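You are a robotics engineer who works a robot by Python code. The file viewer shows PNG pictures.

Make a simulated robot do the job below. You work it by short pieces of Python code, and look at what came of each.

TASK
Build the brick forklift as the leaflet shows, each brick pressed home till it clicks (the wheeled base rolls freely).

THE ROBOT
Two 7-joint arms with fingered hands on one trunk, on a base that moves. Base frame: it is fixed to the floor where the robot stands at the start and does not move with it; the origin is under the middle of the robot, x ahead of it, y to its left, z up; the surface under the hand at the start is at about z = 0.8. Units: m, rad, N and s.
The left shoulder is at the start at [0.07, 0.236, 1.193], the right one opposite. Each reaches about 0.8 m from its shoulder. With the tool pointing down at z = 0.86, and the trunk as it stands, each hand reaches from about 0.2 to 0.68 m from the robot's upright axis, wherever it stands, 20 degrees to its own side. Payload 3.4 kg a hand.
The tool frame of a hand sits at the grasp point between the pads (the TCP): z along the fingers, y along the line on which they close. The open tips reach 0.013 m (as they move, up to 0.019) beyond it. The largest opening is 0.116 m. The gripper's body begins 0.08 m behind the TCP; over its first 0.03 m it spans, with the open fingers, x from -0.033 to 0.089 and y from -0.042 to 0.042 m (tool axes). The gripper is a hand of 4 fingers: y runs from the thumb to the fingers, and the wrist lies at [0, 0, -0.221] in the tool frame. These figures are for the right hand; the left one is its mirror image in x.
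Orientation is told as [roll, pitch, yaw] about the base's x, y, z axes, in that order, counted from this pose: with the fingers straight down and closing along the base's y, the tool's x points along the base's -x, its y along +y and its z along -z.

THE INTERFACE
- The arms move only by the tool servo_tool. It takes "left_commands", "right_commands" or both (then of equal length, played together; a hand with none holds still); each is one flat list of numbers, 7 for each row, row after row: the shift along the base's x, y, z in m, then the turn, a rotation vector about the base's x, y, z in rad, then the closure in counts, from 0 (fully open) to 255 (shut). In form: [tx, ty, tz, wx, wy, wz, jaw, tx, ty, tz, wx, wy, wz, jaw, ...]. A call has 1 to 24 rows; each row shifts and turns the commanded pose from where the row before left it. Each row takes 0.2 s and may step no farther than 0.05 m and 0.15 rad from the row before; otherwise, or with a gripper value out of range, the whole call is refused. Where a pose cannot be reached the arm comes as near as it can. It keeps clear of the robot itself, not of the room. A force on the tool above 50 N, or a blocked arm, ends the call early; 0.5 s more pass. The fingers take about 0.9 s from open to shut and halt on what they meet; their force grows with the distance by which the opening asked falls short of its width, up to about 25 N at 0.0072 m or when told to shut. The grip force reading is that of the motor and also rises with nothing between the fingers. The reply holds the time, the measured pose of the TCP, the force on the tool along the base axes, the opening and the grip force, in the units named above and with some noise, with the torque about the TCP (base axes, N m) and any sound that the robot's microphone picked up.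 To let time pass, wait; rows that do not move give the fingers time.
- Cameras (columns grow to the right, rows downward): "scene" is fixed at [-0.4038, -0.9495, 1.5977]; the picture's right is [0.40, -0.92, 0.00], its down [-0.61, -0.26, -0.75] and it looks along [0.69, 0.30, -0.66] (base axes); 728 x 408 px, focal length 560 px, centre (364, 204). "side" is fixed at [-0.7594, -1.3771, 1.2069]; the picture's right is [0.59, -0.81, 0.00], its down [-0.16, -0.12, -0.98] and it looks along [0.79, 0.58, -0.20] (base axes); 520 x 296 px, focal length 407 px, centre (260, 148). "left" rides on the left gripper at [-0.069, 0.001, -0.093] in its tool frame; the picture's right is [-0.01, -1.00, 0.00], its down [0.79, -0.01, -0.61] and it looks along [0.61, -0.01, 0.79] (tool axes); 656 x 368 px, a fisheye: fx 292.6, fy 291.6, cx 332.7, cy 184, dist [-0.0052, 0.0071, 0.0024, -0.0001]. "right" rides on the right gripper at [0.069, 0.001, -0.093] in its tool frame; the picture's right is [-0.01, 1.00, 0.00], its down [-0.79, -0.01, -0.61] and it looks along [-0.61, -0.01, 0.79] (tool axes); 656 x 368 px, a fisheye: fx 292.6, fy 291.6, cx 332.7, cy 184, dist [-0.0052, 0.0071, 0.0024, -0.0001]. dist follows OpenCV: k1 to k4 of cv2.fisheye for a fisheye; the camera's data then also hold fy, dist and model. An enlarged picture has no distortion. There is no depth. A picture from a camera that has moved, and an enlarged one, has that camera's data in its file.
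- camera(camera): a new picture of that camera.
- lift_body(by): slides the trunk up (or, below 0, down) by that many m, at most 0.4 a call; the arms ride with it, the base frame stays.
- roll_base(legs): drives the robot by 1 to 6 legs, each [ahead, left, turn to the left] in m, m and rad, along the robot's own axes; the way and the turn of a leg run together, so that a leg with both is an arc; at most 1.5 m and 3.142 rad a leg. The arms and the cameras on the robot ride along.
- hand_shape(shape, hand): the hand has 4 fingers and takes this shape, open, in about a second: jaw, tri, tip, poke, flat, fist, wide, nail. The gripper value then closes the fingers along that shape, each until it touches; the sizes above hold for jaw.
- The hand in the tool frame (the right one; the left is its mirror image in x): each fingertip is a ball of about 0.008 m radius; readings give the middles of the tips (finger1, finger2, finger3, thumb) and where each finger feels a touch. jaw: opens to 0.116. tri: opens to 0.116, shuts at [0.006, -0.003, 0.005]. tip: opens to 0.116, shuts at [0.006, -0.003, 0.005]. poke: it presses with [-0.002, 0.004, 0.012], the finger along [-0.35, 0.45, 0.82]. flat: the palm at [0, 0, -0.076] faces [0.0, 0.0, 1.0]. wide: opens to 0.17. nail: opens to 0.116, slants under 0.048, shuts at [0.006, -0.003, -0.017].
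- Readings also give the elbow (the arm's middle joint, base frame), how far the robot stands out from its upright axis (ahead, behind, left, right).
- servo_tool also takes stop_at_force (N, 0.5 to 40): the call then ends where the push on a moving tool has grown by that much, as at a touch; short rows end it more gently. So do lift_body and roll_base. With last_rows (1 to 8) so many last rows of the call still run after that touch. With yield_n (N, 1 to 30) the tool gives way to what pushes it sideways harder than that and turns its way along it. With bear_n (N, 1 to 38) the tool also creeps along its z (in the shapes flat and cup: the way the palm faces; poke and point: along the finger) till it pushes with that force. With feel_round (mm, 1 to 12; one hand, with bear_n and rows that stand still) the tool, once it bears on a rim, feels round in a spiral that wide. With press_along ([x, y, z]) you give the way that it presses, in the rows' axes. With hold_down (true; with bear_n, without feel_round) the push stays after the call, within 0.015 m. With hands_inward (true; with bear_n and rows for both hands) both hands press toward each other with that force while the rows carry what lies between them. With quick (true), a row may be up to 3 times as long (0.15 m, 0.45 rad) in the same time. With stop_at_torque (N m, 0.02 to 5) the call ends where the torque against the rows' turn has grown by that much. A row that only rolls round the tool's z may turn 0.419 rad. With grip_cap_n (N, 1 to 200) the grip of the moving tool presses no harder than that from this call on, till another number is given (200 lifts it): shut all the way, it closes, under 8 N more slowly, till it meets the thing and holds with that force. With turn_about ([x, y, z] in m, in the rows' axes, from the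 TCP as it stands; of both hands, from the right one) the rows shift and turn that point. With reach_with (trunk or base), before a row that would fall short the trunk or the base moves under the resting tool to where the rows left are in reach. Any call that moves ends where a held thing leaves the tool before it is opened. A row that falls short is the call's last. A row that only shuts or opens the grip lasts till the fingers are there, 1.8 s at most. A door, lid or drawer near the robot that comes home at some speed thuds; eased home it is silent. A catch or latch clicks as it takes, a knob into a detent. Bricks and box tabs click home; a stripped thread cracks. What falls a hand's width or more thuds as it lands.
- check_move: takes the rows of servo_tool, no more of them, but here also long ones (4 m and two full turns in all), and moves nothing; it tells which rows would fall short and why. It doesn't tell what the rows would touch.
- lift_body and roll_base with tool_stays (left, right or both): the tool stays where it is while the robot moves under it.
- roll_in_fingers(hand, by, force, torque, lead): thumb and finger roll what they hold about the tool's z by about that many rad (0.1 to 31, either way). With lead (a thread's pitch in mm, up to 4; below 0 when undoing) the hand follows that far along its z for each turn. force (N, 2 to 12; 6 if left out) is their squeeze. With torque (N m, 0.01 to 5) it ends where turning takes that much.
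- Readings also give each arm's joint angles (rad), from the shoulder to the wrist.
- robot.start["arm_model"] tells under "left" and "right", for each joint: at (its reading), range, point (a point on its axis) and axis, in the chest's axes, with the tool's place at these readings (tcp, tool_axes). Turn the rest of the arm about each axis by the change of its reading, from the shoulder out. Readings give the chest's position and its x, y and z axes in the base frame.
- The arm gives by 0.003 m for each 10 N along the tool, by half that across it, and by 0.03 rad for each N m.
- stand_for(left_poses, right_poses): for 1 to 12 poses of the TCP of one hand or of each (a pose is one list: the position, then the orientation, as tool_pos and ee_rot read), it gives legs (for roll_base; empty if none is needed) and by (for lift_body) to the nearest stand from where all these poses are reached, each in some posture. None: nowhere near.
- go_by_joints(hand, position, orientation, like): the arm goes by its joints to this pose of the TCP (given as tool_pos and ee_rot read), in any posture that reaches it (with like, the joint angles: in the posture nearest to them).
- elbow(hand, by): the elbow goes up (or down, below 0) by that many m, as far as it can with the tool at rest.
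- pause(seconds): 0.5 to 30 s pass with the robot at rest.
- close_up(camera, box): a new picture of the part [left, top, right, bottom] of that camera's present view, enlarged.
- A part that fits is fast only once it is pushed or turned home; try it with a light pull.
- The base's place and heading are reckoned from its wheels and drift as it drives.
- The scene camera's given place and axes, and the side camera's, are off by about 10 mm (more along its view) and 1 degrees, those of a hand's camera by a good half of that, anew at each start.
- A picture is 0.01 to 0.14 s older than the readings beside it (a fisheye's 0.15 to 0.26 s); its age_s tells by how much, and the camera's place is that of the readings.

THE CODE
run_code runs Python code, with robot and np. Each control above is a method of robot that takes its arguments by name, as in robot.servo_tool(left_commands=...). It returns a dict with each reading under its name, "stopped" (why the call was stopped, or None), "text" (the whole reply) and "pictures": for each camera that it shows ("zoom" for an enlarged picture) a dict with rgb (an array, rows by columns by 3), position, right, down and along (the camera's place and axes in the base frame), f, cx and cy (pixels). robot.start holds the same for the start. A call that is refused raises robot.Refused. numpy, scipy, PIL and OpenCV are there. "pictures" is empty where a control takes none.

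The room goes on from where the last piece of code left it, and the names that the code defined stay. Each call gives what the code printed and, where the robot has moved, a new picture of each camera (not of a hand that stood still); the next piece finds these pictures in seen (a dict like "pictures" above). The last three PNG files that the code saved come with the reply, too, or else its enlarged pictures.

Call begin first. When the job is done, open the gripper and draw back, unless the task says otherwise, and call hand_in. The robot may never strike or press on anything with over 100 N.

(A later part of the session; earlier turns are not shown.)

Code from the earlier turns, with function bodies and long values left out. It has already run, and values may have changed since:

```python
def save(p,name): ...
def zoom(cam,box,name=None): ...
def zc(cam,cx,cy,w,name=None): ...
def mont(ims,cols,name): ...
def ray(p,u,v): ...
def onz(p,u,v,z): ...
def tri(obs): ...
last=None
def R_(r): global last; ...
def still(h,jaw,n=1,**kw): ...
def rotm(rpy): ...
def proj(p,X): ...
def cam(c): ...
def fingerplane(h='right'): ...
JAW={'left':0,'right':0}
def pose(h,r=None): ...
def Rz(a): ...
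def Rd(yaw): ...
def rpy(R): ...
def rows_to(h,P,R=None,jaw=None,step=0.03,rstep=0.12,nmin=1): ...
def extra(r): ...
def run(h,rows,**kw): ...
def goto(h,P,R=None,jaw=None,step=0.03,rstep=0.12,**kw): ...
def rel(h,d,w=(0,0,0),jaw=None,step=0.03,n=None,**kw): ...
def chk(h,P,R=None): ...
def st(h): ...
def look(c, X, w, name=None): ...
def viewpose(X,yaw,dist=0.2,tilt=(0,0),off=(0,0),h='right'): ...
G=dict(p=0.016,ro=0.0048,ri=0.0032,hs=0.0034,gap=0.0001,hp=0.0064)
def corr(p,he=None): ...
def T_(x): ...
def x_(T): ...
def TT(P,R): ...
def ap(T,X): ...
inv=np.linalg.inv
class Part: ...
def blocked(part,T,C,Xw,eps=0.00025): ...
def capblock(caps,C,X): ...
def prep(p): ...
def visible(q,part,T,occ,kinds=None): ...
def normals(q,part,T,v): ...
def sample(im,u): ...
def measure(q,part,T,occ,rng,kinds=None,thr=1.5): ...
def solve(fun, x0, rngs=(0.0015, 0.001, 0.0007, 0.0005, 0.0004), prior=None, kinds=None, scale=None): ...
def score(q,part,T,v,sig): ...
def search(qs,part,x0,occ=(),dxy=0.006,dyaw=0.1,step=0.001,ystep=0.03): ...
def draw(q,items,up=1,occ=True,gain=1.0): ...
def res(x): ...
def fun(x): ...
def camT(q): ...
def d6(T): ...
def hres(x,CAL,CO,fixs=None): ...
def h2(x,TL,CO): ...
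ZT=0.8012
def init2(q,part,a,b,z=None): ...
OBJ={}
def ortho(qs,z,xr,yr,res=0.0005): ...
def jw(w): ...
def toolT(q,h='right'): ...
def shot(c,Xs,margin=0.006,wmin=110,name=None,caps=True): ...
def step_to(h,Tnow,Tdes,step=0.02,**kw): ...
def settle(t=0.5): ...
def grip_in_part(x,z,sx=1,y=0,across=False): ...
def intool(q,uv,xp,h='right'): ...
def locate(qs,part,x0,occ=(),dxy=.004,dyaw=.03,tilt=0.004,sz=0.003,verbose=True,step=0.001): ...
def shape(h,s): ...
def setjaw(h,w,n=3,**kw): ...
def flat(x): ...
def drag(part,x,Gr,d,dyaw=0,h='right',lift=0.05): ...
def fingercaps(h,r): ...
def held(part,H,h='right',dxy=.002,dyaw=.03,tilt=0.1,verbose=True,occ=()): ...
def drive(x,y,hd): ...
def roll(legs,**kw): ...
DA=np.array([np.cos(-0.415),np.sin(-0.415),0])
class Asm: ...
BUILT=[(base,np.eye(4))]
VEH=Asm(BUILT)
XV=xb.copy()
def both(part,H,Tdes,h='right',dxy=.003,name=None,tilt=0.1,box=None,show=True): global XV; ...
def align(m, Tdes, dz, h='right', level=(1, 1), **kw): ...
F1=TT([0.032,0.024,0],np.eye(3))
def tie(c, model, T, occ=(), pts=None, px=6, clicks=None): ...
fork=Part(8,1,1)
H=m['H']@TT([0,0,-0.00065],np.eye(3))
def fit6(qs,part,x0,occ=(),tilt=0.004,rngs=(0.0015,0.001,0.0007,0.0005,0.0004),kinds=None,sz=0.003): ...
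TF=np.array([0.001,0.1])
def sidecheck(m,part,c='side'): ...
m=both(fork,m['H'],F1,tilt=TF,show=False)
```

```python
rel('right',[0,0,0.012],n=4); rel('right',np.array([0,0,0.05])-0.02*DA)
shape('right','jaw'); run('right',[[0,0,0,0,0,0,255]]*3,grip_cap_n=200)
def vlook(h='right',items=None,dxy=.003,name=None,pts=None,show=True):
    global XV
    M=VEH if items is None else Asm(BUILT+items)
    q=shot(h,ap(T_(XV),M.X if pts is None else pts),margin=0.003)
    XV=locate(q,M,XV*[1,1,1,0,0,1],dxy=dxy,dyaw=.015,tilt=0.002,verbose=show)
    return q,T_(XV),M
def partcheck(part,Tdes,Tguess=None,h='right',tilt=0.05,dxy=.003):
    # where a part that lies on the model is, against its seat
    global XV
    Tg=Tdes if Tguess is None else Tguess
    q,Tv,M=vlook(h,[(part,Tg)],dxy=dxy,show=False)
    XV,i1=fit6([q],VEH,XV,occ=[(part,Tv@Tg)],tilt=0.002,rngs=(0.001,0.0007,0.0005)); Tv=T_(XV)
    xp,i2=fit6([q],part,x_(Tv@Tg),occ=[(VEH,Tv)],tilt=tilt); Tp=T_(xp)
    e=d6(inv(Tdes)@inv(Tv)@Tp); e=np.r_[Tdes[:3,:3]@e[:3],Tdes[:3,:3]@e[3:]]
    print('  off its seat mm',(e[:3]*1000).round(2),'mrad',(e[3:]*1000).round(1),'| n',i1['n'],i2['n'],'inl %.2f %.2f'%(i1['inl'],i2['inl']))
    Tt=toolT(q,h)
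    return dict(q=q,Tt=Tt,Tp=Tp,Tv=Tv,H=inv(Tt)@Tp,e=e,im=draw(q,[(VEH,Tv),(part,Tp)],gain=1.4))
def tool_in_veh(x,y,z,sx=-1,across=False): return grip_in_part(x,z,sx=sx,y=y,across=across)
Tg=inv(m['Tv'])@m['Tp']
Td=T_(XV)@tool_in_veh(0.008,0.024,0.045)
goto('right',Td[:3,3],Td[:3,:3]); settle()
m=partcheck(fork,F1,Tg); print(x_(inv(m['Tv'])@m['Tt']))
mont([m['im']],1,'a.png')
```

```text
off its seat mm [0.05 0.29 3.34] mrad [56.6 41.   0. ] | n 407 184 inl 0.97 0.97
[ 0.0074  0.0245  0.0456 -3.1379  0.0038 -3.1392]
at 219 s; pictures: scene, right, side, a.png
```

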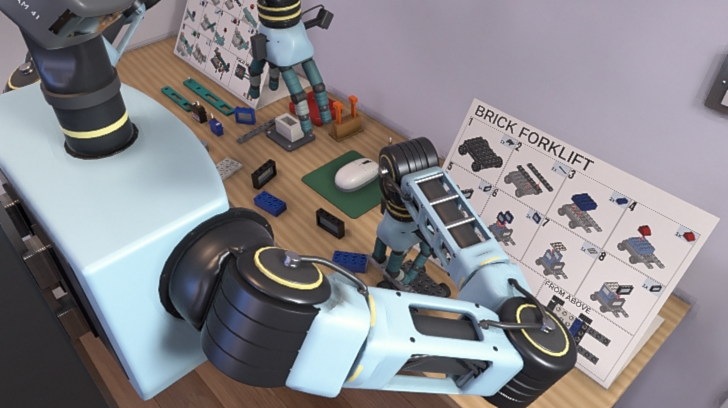

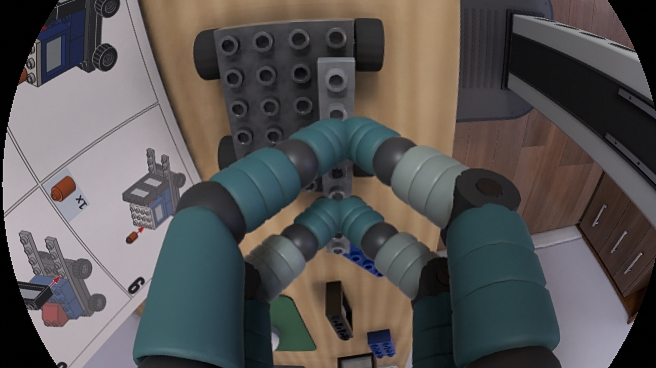

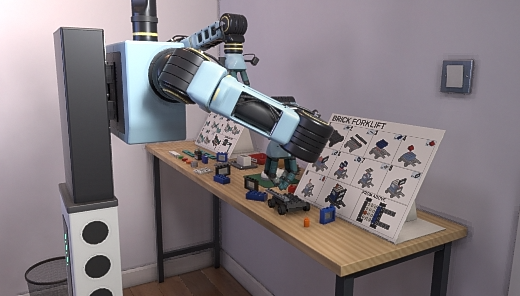

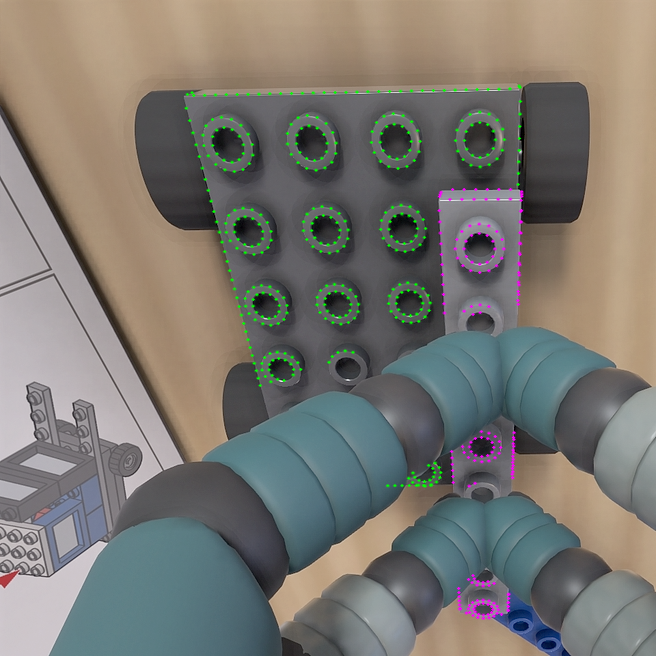

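```python
step_to('right',m['Tt'],m['Tv']@tool_in_veh(0.008,0.0235,0.031),step=0.005,stop_at_force=3)
rel('right',[0,0,-0.008],n=16,stop_at_force=3); st('right')
def bear(h,F,n=6,**kw):
    r=run(h,[[0,0,0,0,0,0,JAW[h]]]*n,bear_n=F,**kw); st(h); return r
for F in (6,12):
    r=bear('right',F)
    m=partcheck(fork,F1,inv(m['Tv'])@m['Tp']); print(x_(inv(m['Tv'])@m['Tt']))
    if 'click' in r['text']: break
mont([m['im'],sidecheck(m,fork)],2,'a.png')
```

```text
move mm [  1.1912   0.0509 -14.5583] mrad [-1.405   5.1174 -2.3537]
  > stopped in row 14 (right hand): the force on the tool changed by as much as was asked; the commanded pose now lies on the row's line, as far along as the tool got
  STOPPED stopped in row 14 (right hand): the force on the tool changed by as much as was asked; the commanded pose now lies on the row's line, as far along as the tool got
right P [ 0.1892 -0.7712  0.8586] rpy [0.002 0.001 1.046] F [0.0, 0.2, 0.2] M [-0.02, 0.0, -0.02] w 0.0 gf 18.6
right P [ 0.1904 -0.7707  0.8581] rpy [0.001 0.002 1.046] F [0.36, -0.13, 5.0] M [0.0, 0.02, 0.05] w 0.0 gf 25.4
  off its seat mm [0.19 0.15 3.01] mrad [122.4  -4.7  -1.5] | n 348 239 inl 0.95 0.97
[ 0.0079  0.0234  0.0246  3.1405 -0.0019 -3.138 ]
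right P [ 0.1904 -0.7706  0.8573] rpy [ 0.001 -0.002  1.047] F [0.12, -0.29, 9.72] M [0.02, -0.02, 0.06] w 0.0 gf 24.9
  off its seat mm [0.2  0.14 2.46] mrad [185.5  -3.1  -2.9] | n 368 238 inl 0.94 0.89
[ 0.0079  0.0229  0.024  -3.1412 -0.0014 -3.1362]
  tied side (np.float64(-1.0), np.float64(4.0)) n 469 med 0.52 inl 0.80
at 227 s; pictures: scene, right, side, a.png
```

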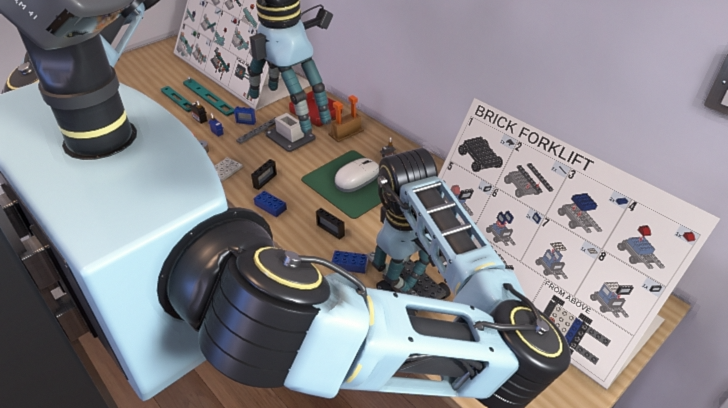

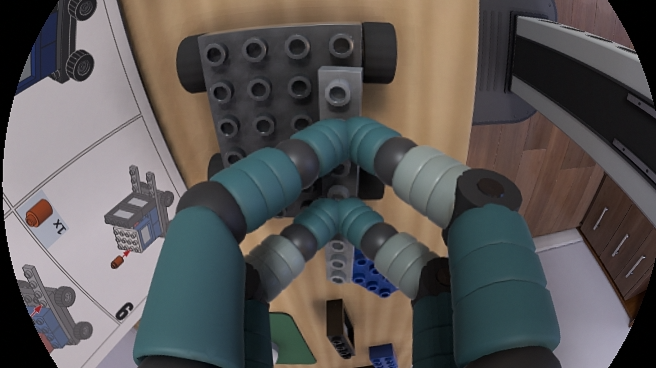

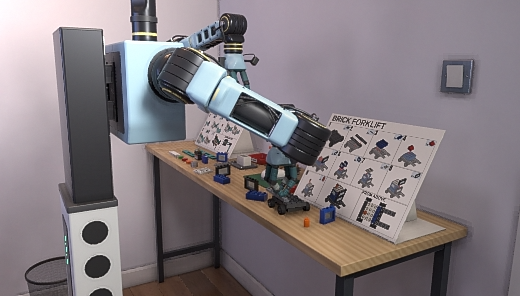

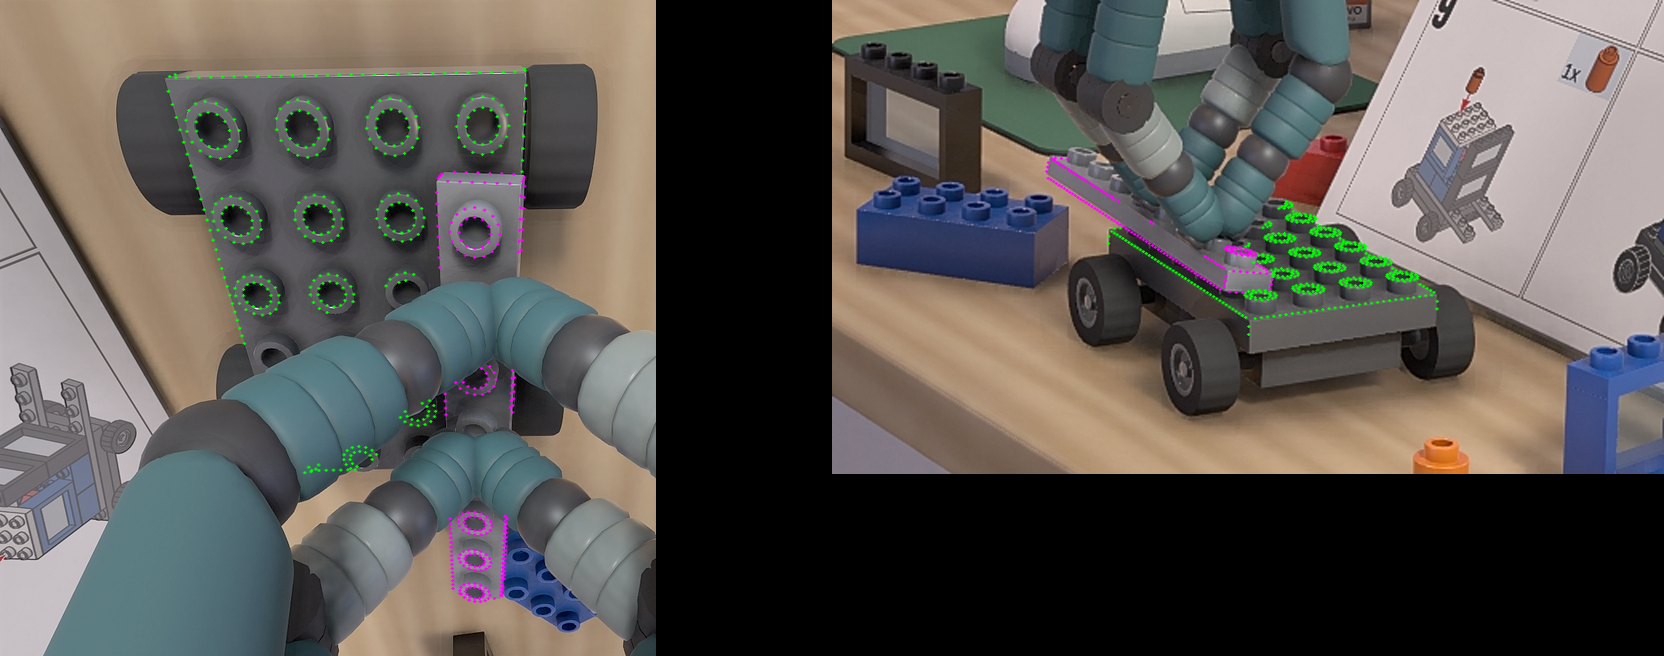

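```python
print(last['text'])
for k in range(3):
    rel('right',m['Tv'][:3,1]*0.001,n=2); settle(); st('right')
    m=partcheck(fork,F1,inv(m['Tv'])@m['Tp']); print(x_(inv(m['Tv'])@m['Tt']))
    if m['e'][3]<0.04: break
mont([m['im'],sidecheck(m,fork)],2,'a.png')
```

```text
t: 226.5
left_tool_pos: [0.2336, -0.5551, 1.1189]
left_ee_rot: [0.001, 0.0, -0.413]
left_wrist_force: [-0.4, 0.4, -0.3]
left_mean force: [0.07, -0.02, 0.03]
left_moment: [0.01, 0.02, 0.01]
left_gripper_width: 0.1159
left_finger_force: 0.0
left_shape: jaw
left_fingertips: [[-0.0189, 0.0662, 0.0044], [0.0198, 0.0658, 0.006], [0.0196, -0.0661, 0.0047], [-0.019, -0.0653, 0.0047]]
left_joint angles: [1.869, 0.757, -1.382, 2.075, -1.182, 1.801, -0.187]
left_elbow: [0.271, -0.2666, 1.2624]
right_tool_pos: [0.1904, -0.7706, 0.8573]
right_ee_rot: [0.001, -0.002, 1.047]
right_wrist_force: [0.5, 0.3, 11.1]
right_mean force: [0.12, -0.29, 9.72]
right_moment: [0.02, -0.02, 0.06]
right_gripper_width: 0.0
right_finger_force: 24.9
right_shape: jaw
right_fingertips: [[0.0184, 0.0065, 0.005], [-0.0189, 0.0042, 0.0047], [-0.0195, -0.0056, 0.0045], [0.0176, -0.0022, 0.0043]]
right_joint angles: [0.979, 0.607, -1.283, 1.916, -2.046, 1.66, 1.33]
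right_elbow: [-0.0414, -0.9729, 1.0669]
right joints allow a turn about the tool's z of: [1.92, -4.363]
trunk travel left (down, up): [-0.699, 0.241]
robot x, y, heading: [-0.1424, -0.5243, -0.415]
stands out: [0.455, 0.263, 0.469, 0.435]
chest position: [-0.1424, -0.5231, 1.1921]
chest axes: [[0.9167, -0.3997, -0.0016], [0.3997, 0.9167, -0.0004], [0.0016, -0.0003, 1.0]]
right P [ 0.1902 -0.7707  0.8573] rpy [-0.002  0.001  1.045] F [1.67, -0.61, 11.02] M [0.01, -0.03, 0.06] w 0.0 gf 25.2
  off its seat mm [0.23 0.09 2.38] mrad [182.8  -2.8  -3.8] | n 366 237 inl 0.96 0.90
[ 0.008   0.023   0.0239 -3.14   -0.0026 -3.1366]
right P [ 0.1893 -0.7698  0.8575] rpy [-0.002  0.002  1.045] F [1.73, -0.98, 10.23] M [0.01, 0.0, 0.01] w 0.0 gf 24.7
  off its seat mm [0.17 0.11 2.33] mrad [ 87.9 -12.7  -4.3] | n 371 240 inl 0.94 0.96
[ 0.0079  0.024   0.0236 -3.1397 -0.0037 -3.137 ]
right P [ 0.189  -0.7687  0.8564] rpy [-0.002  0.001  1.045] F [1.9, -1.09, 10.42] M [-0.05, -0.02, 0.05] w 0.0 gf 25.8
  off its seat mm [0.18 0.01 2.08] mrad [ -3.9 -15.5  -2.2] | n 369 211 inl 0.95 0.98
[ 0.0078  0.025   0.0232 -3.1395 -0.0018 -3.1378]
  tied side (np.float64(1.0), np.float64(-2.0)) n 493 med 0.52 inl 0.80
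at 230 s; pictures: scene, side, a.png
```

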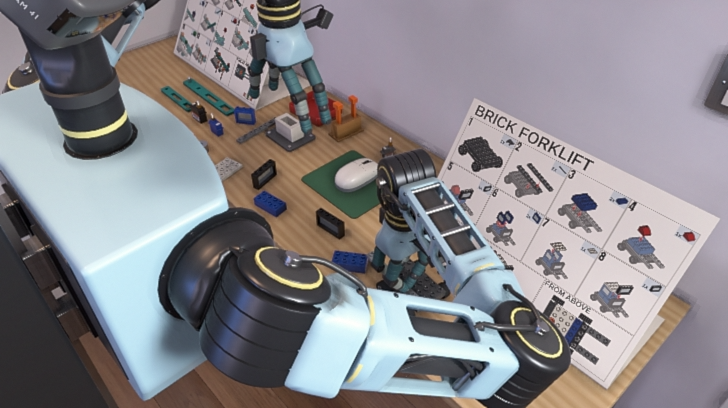

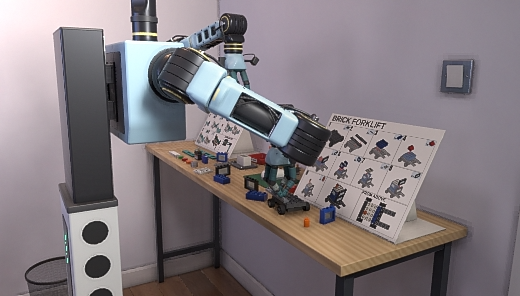

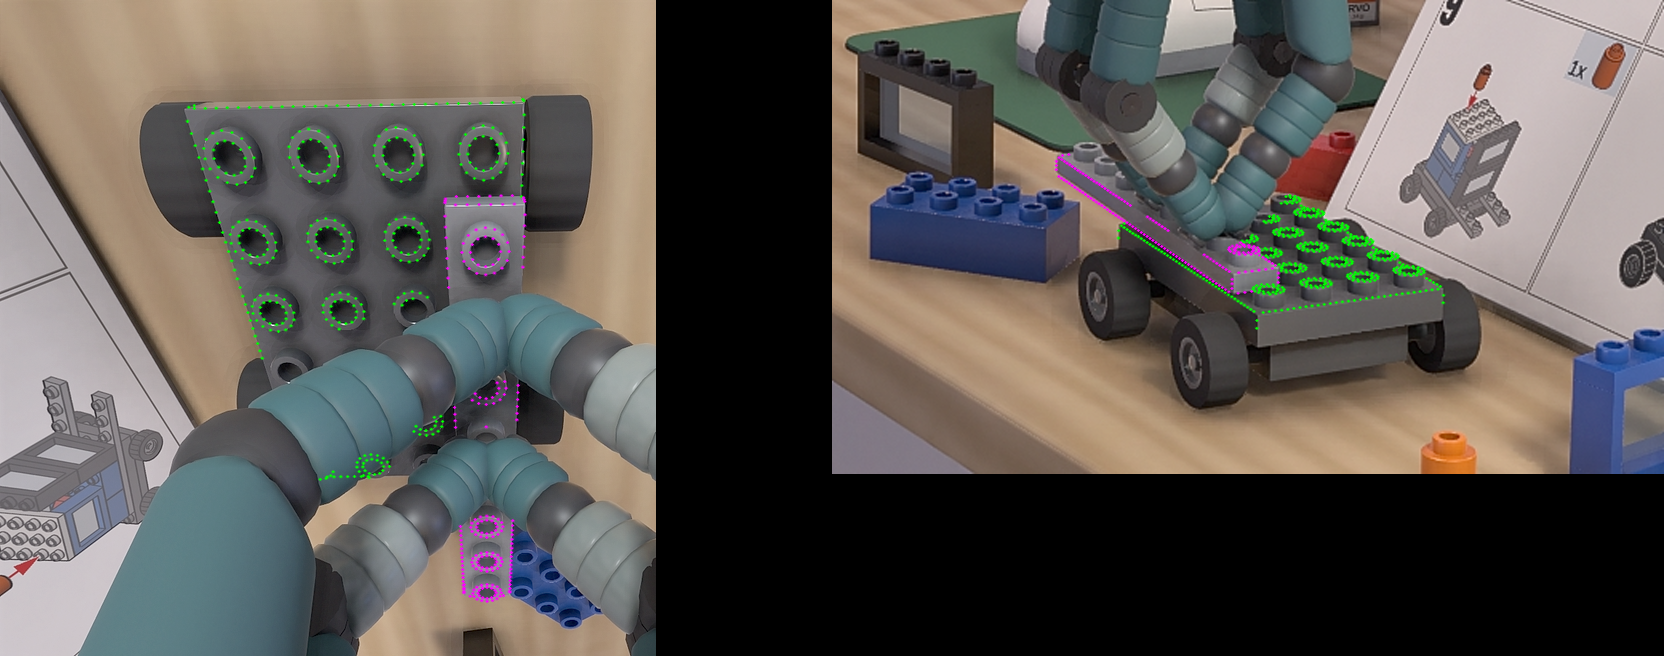

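```python
def Fz(h): return (last.get(h+'_mean force') or last[h+'_wrist_force'])[2]
def push(h,d=0.001,n=2):
    r=run(h,[[0,0,-d/n,0,0,0,JAW[h]]]*n+[[0,0,0,0,0,0,JAW[h]]]*4); st(h); return 'click' in r['text'].lower()
for k in range(6):
    c=push('right')
    m=partcheck(fork,F1,inv(m['Tv'])@m['Tp']); print(x_(inv(m['Tv'])@m['Tt']))
    if c or Fz('right')>26 or abs(m['e'][3])>0.08: break
mont([m['im'],sidecheck(m,fork)],2,'a.png')
```

```text
right P [ 0.1888 -0.7687  0.8563] rpy [-0.002  0.001  1.045] F [1.82, -1.14, 10.65] M [-0.05, -0.05, 0.04] w 0.0 gf 25.3
  off its seat mm [ 0.13 -0.18  2.08] mrad [-44.8 -15.4  -2. ] | n 367 234 inl 0.95 0.97
[ 0.0078  0.0251  0.0231 -3.1394 -0.0011 -3.1376]
right P [ 0.1881 -0.7691  0.8561] rpy [-0.004  0.001  1.045] F [1.39, -0.78, 12.52] M [-0.04, 0.01, 0.01] w 0.0 gf 24.6
  off its seat mm [ 0.19 -0.11  1.55] mrad [-82.2 -20.2  -1.3] | n 358 232 inl 0.94 0.98
[ 0.0078  0.0255  0.0226 -3.1396 -0.002  -3.1377]
  tied side (np.float64(0.0), np.float64(0.0)) n 490 med 0.57 inl 0.76
at 232 s; pictures: scene, side, a.png
```

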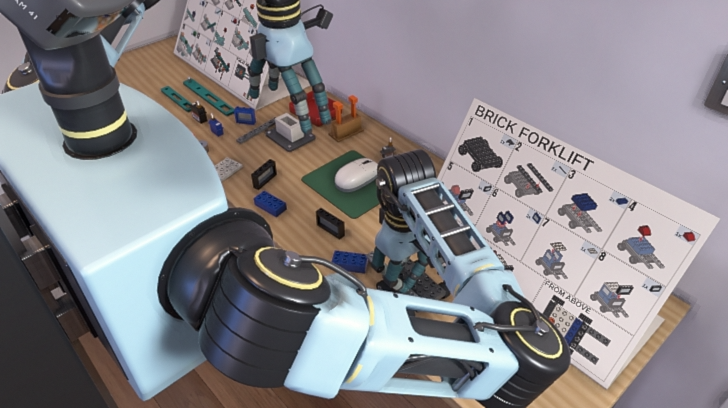

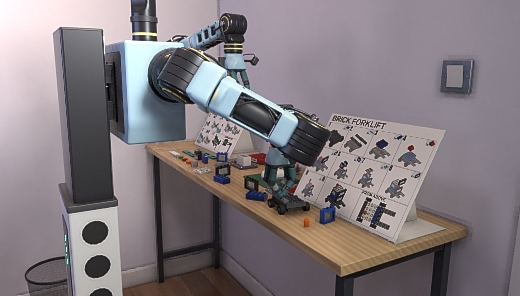

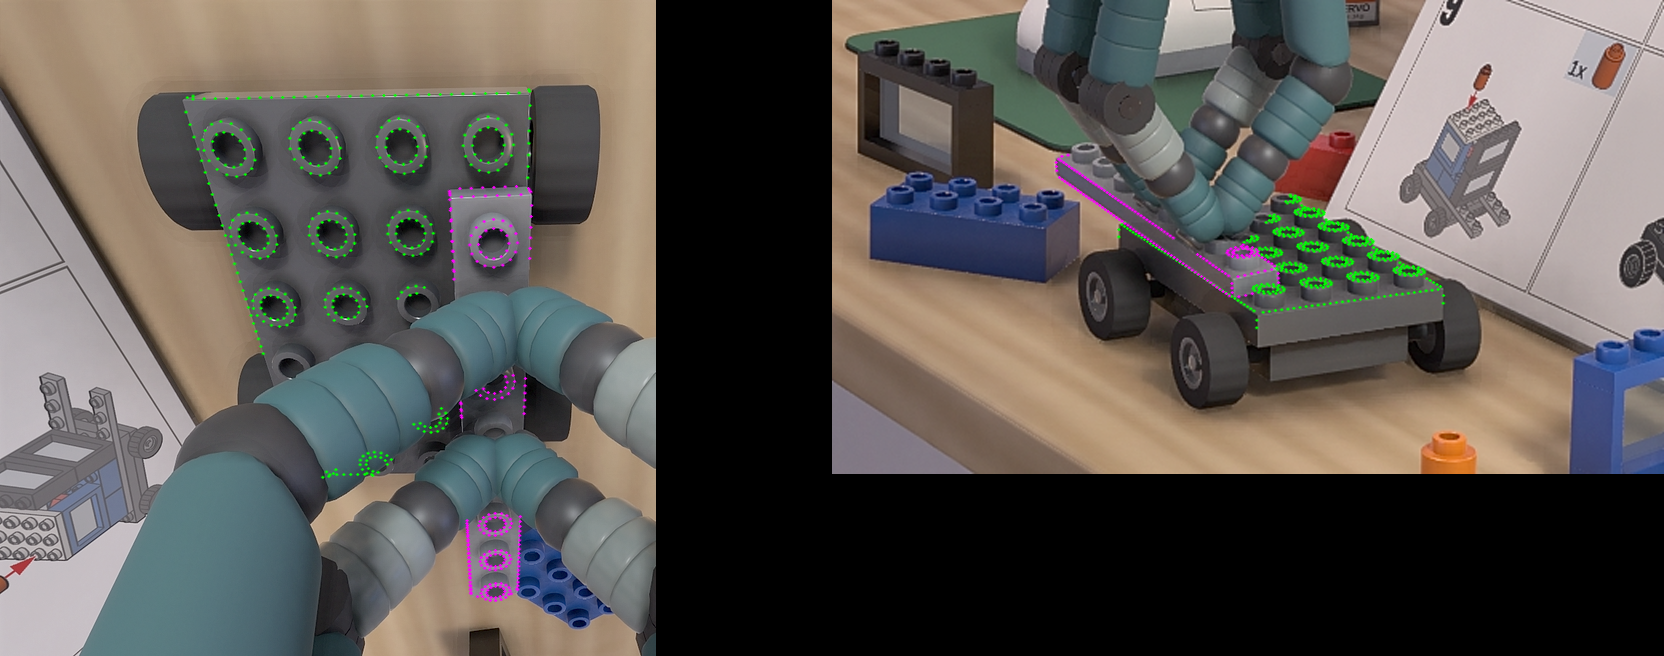

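```python
rel('right',m['Tv'][:3,1]*-0.0008,n=2)
for k in range(6):
    c=push('right')
    m=partcheck(fork,F1,inv(m['Tv'])@m['Tp']); print(x_(inv(m['Tv'])@m['Tt']))
    if c or Fz('right')>28 or abs(m['e'][3])>0.12: break
mont([m['im'],sidecheck(m,fork)],2,'a.png')
```

```text
right P [ 0.1883 -0.7682  0.8552] rpy [-0.002  0.001  1.045] F [0.87, -0.42, 12.68] M [-0.03, -0.01, 0.05] w 0.0 gf 24.9
  off its seat mm [ 0.14 -0.21  0.71] mrad [-42.  -14.   -1.4] | n 369 233 inl 0.95 0.98
[ 0.0078  0.0249  0.0217 -3.14   -0.0018 -3.1373]
  > heard: click
right P [ 0.1896 -0.7686  0.8541] rpy [-0.004  0.004  1.045] F [2.19, -1.0, 14.81] M [-0.09, 0.01, 0.07] w 0.0 gf 25.1
  off its seat mm [ 0.06 -0.23 -0.02] mrad [-30.2  -2.3  -1.1] | n 362 234 inl 0.94 0.93
[ 0.0079  0.0248  0.021  -3.1382 -0.0041 -3.1365]
  tied side (np.float64(0.0), np.float64(2.0)) n 466 med 0.51 inl 0.80
at 235 s; pictures: scene, side, a.png
```

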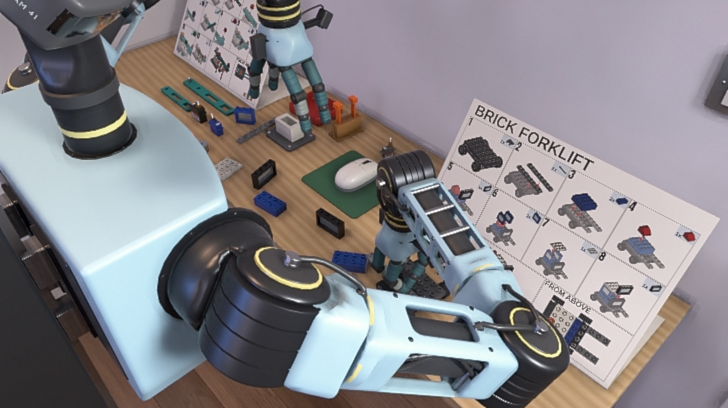

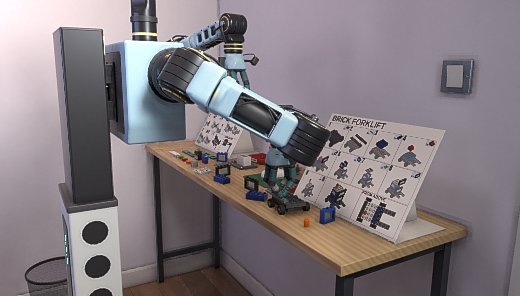

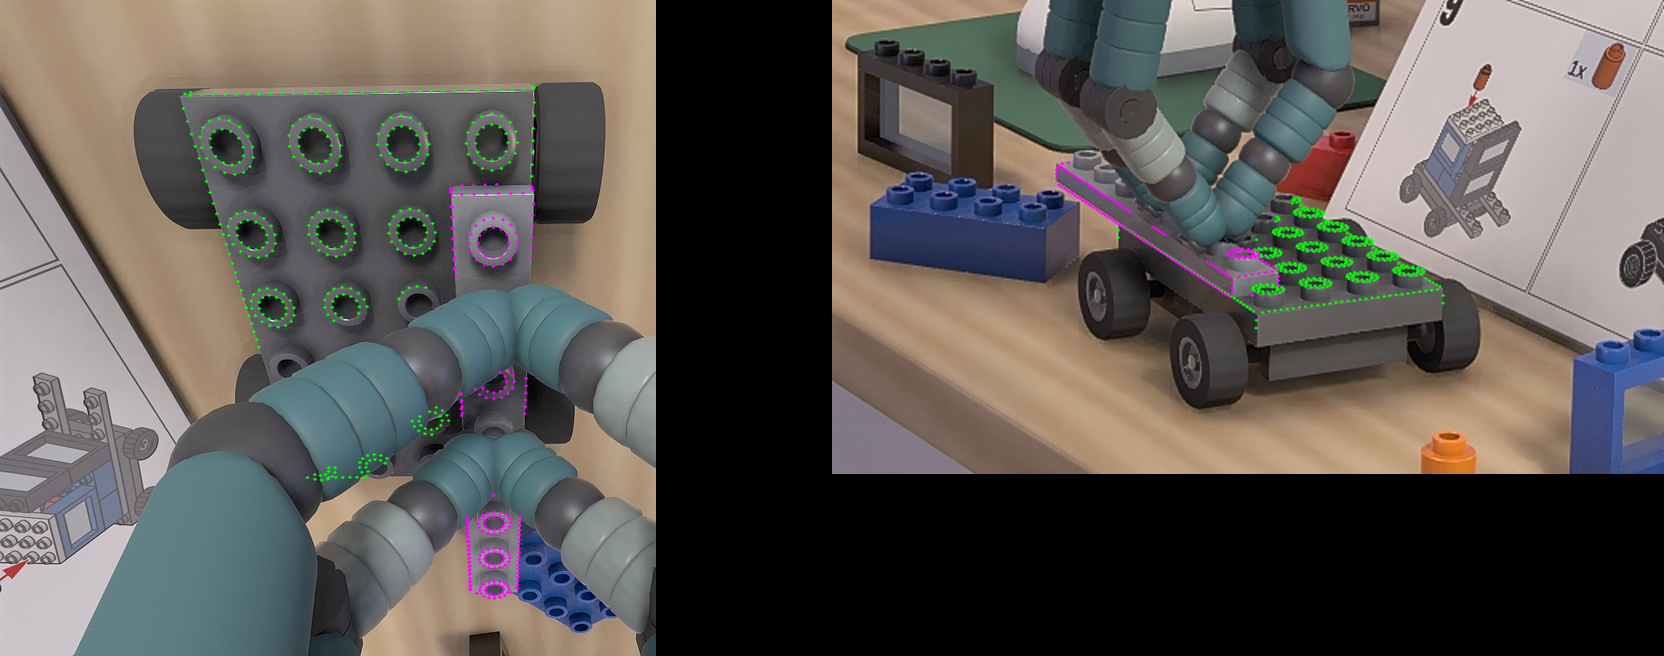

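```python
push('right',0.0015)
rel('right',[0,0,0.009],n=9); rel('right',[0,0,0.03]); setjaw('right',0.08); 
Td=T_(XV)@tool_in_veh(0.02,0.0,0.06); goto('right',Td[:3,3],Td[:3,:3]); settle()
m=partcheck(fork,F1)
BUILT.append((fork,F1)); VEH=Asm(BUILT); print(XV)
p2=corr(dict(cam('right'),cam='right'))
mont([m['im'],sidecheck(m,fork)],2,'a.png')
```

```text
right P [ 0.1895 -0.7691  0.8539] rpy [-0.004  0.001  1.047] F [0.88, -0.28, 18.01] M [-0.12, 0.03, 0.04] w 0.0 gf 25.1
  off its seat mm [ 0.2   0.05 -0.35] mrad [-2.2 -4.6 -1.7] | n 644 387 inl 0.99 0.99
[ 0.206  -0.7864  0.8337 -0.0003 -0.0016  1.0538]
  tied side (np.float64(2.0), np.float64(0.0)) n 998 med 0.49 inl 0.82
at 242 s; pictures: scene, right, side, a.png
```

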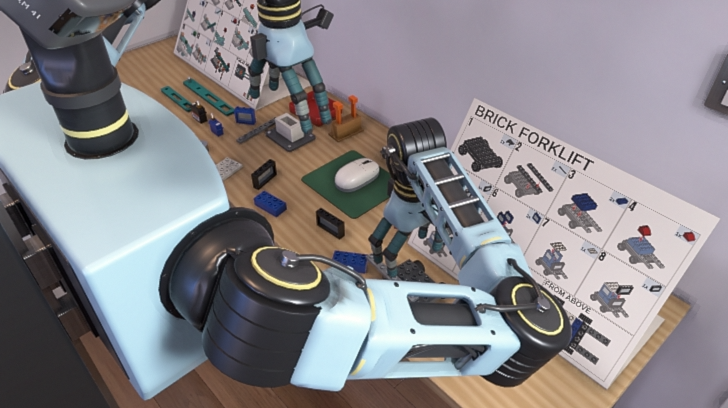

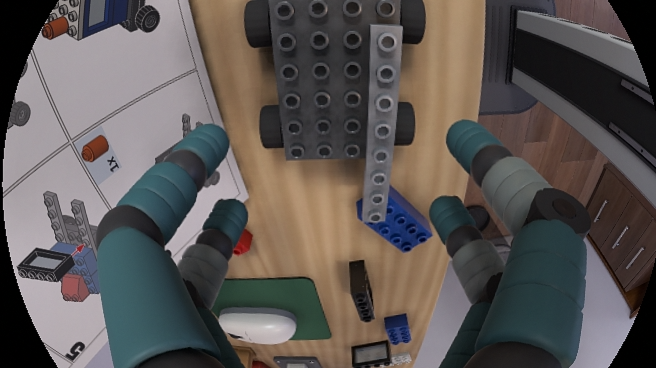

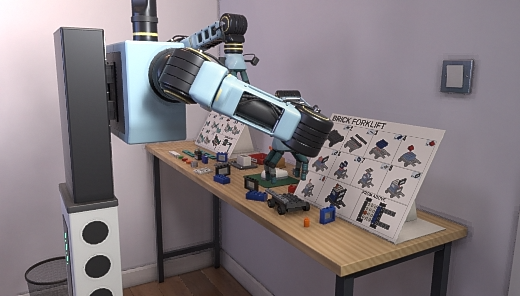

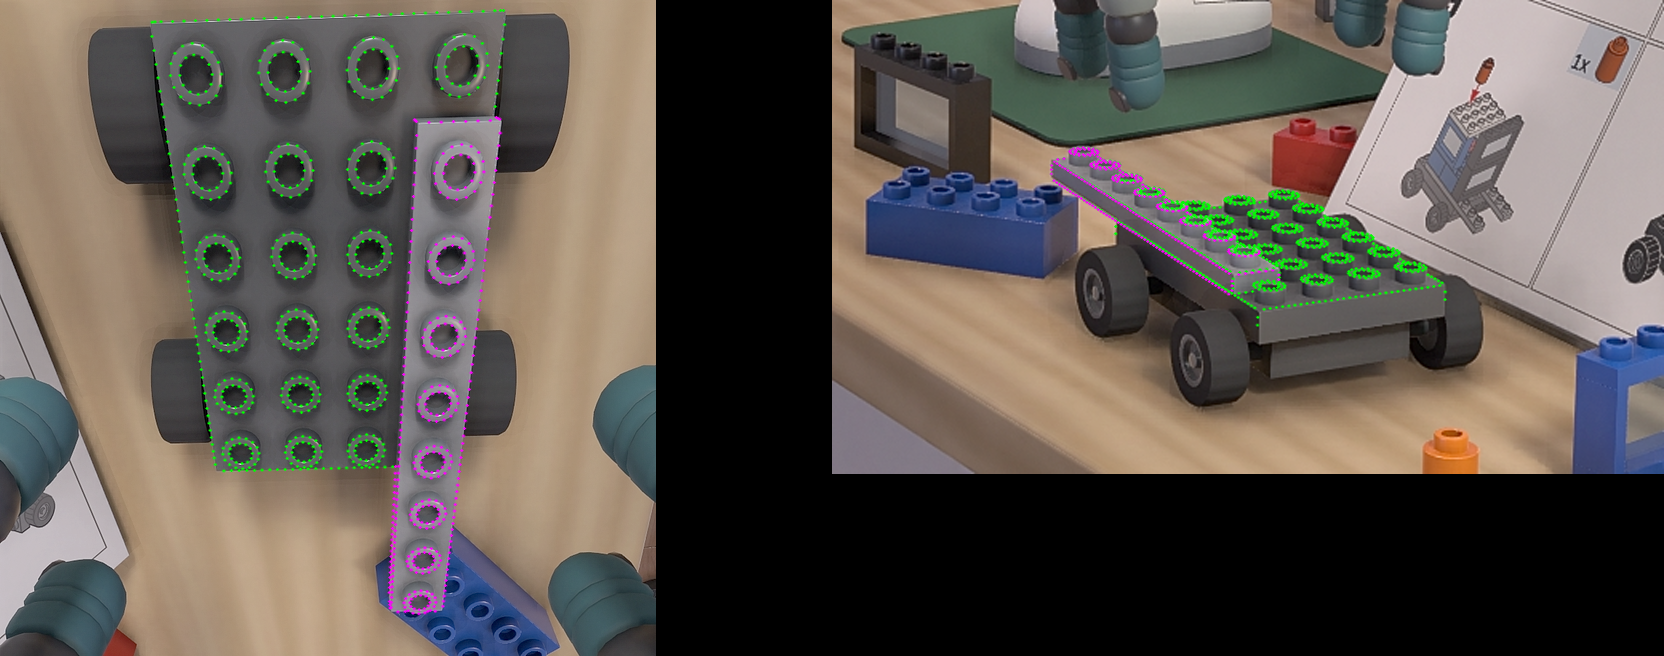

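```python
rel('right',[0,0,0.06])
STAND_B=tuple(last['robot x, y, heading'])
def go_left_stand():
    x0,y0,h0=last['robot x, y, heading']
    a,l,t=drive(0.05,-0.02,h0); roll([[a,l,0],[0,0,-h0]])
go_left_stand(); st('right')
P=np.array([0.47,-0.24,0.93]); print(chk('right',P,Rd(1.5)))
goto('right',P+[0,0,.02],Rd(1.5)); goto('right',P); settle()
pa=corr(dict(cam('right'),cam='right'))
q=shot('right',ap(T_(OBJ['f2']),fork.X)); x=locate(q,fork,OBJ['f2']*[1,1,1,0,0,1]-[0,0,.001,0,0,0],dxy=0.02,dyaw=0.03,step=0.0015)
mont([draw(q,[(fork,T_(x))]),ortho([pa],ZT+.006,(.34,.66),(-.42,-.08))],2,'a.png')
```

```text
robot [0.0558, 0.0026, 0.001] None 
right P [ 0.4824 -0.0842  0.9536] rpy [-0.002 -0.006  1.454] F [0.8, -0.2, -0.4] M [-0.02, -0.01, 0.01] w 0.0795 gf 0.2
every row is in reach
right fingertips at the last pose, as now bent (base frame): [[0.42, -0.254, 0.926], [0.423, -0.216, 0.926], [0.519, -0.223, 0.925], [0.516, -0.26, 0.925]]
  fit [ 0.5411 -0.2555  0.8011 -0.0187  0.0015  2.8315] n 415 med 0.20 inl 0.98
at 251 s; pictures: scene, right, left, side, a.png
```

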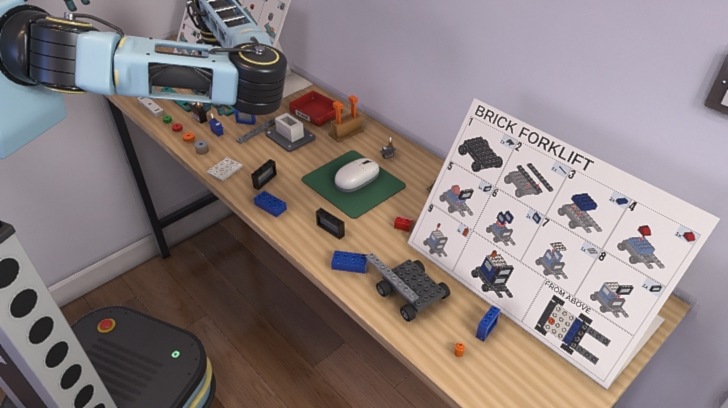

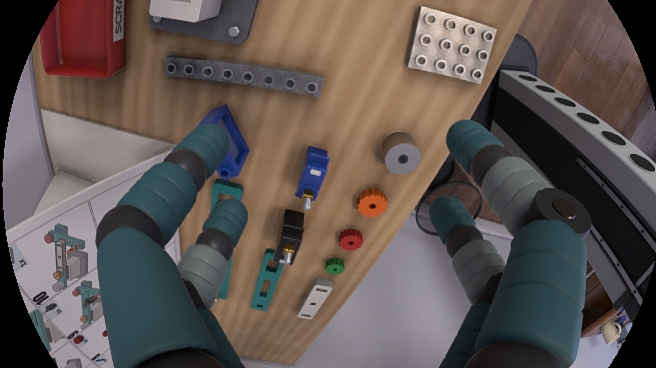

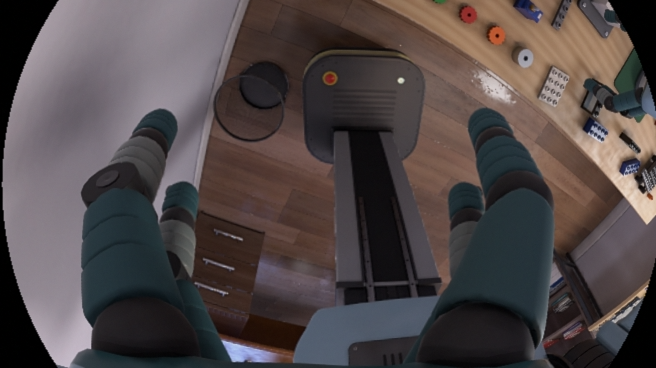

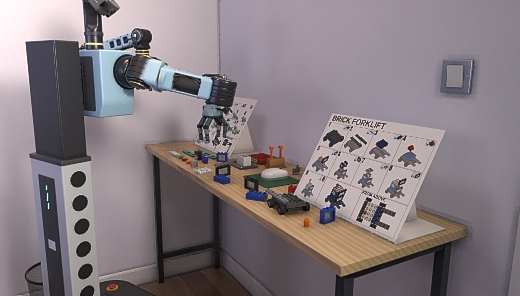

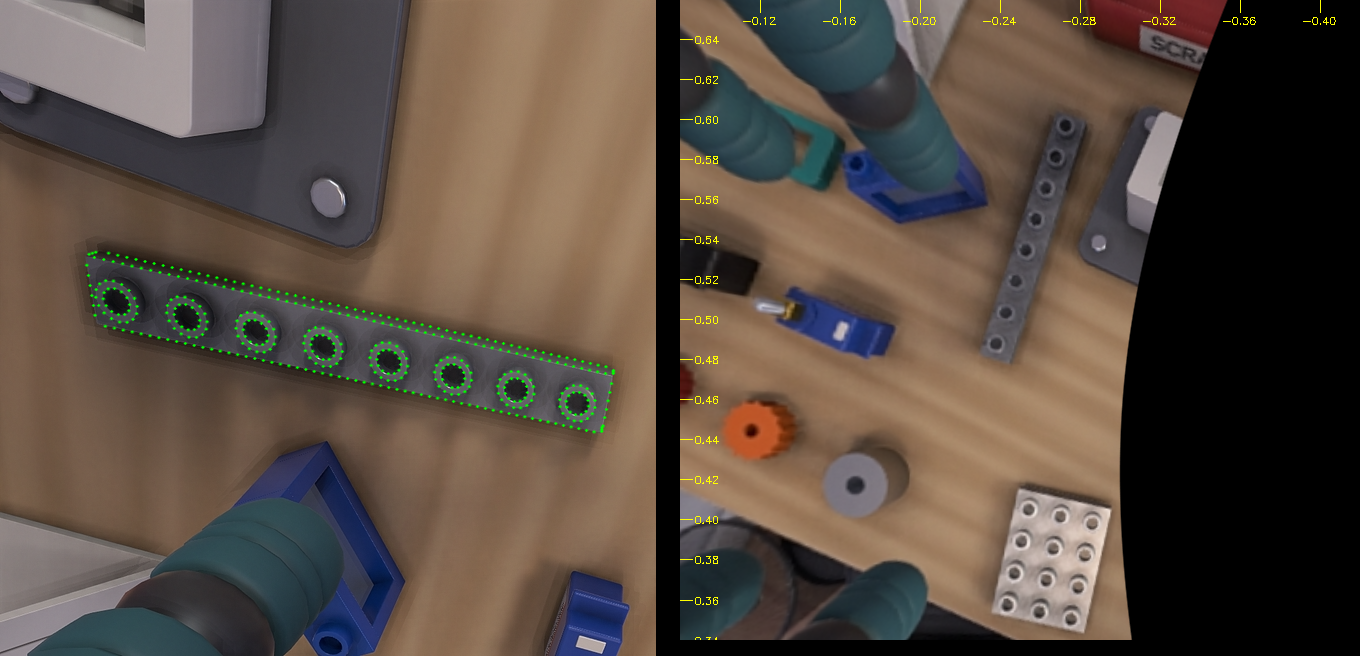

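```python
def drag(part,x,Gr,d,dyaw=0,h='right',lift=0.05):
    T=flat(x); Td=T@Gr
    goto(h,Td[:3,3]+[0,0,0.075],Td[:3,:3],jaw=247); goto(h,Td[:3,3]+[0,0,0.03],Td[:3,:3]); settle()
    q=shot(h,ap(T,part.X)); x=locate(q,part,x*[1,1,1,0,0,1]); Td=flat(x)@Gr; Td[2,3]+=0.004
    step_to(h,toolT(q,h),Td,step=0.007,stop_at_force=4)
    rel(h,[0,0,-0.008],n=16,stop_at_force=2.0); rel(h,[0,0,-0.0008],n=2); settle(); st(h)
    rel(h,[d[0],d[1],0],[0,0,dyaw],n=int(min(24,max(4,np.hypot(*d)/0.0015)))); settle(); st(h)
    D=TT(Td[:3,3]+[d[0],d[1],0],Rz(dyaw))@TT(-Td[:3,3],np.eye(3)); x=x_(D@flat(x))
    rel(h,[0,0,0.012],n=3); rel(h,[0,0,lift-0.012]); settle()
    q=shot(h,ap(T_(x),part.X)); x=locate(q,part,x,dxy=.006,dyaw=.09); return x,q
OBJ['f2']=x*[1,1,1,0,0,1]; Gd=grip_in_part(0.040,0.0185,sx=-1); Td=flat(x)@Gd
print(chk('right',Td[:3,3]+[0,0,.075],Td[:3,:3])); print(chk('right',[0.452,-0.258,0.793],Rd(3.13)))
```

```text
every row is in reach
right fingertips at the last pose, as now bent (base frame): [[0.507, -0.296, 0.889], [0.471, -0.284, 0.889], [0.5, -0.193, 0.888], [0.535, -0.204, 0.888]]
every row is in reach
right fingertips at the last pose, as now bent (base frame): [[0.471, -0.307, 0.787], [0.433, -0.307, 0.787], [0.434, -0.211, 0.787], [0.471, -0.211, 0.787]]
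at 251 s; pictures: scene, side
```

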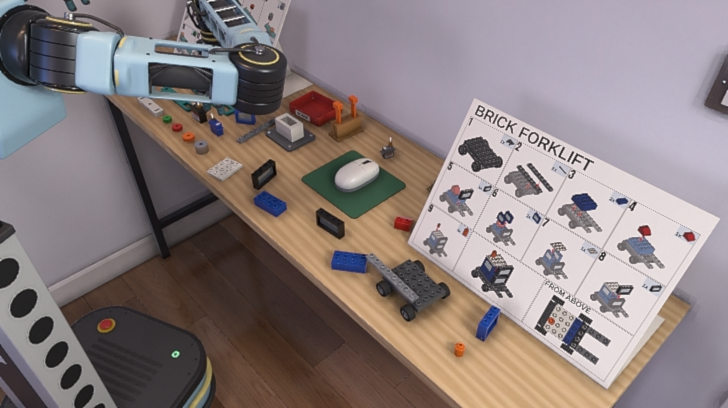

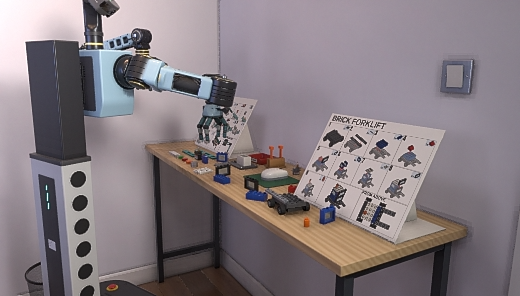

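```python
OBJ['f2'],q=drag(fork,OBJ['f2'],Gd,[-0.050,-0.016],0.30,lift=0.075)
pa=corr(dict(cam('right'),cam='right'))
mont([draw(q,[(fork,T_(OBJ['f2']))]),ortho([pa],ZT+.006,(.34,.66),(-.42,-.08))],2,'a.png')
```

```text
fit [ 0.5388 -0.2553  0.8012 -0.0241  0.0013  2.8324] n 237 med 0.31 inl 0.90
  move mm [ -0.723   -0.0824 -24.9139] mrad [ 3.3984 -2.2397 -5.932 ]
  > right_touch: [-, [-0.0172, 0.005, 0.01], -, -] | stopped in row 11 (right hand): the force on the tool changed by as much as was asked; the commanded pose now lies on the row's line, as far along as the tool got
  STOPPED stopped in row 11 (right hand): the force on the tool changed by as much as was asked; the commanded pose now lies on the row's line, as far along as the tool got
  > right_touch: [-, [-0.0175, 0.0046, 0.0099], [-0.0168, -0.0046, 0.0101], [0.0168, -0.005, 0.0094]]
right P [ 0.5015 -0.2445  0.8203] rpy [-0.001  0.004  2.826] F [0.64, 0.2, 0.68] M [0.01, 0.02, -0.01] w 0.0042 gf 0.0
  > right_touch: [[0.0182, 0.0012, 0.0072], -, -, -]
right P [ 0.4517 -0.2607  0.8202] rpy [-0.005  0.006  3.125] F [-0.03, -0.39, 3.9] M [-0.01, -0.02, -0.01] w 0.0044 gf 4.0
  > stopped in row 3 (right hand): the held thing left the tool; the commanded pose is now the measured one
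  STOPPED stopped in row 3 (right hand): the held thing left the tool; the commanded pose is now the measured one
  fit [ 0.4934 -0.258   0.8015 -0.0294  0.0018  3.1406] n 241 med 0.34 inl 0.88
at 270 s; pictures: scene, right, side, a.png
```

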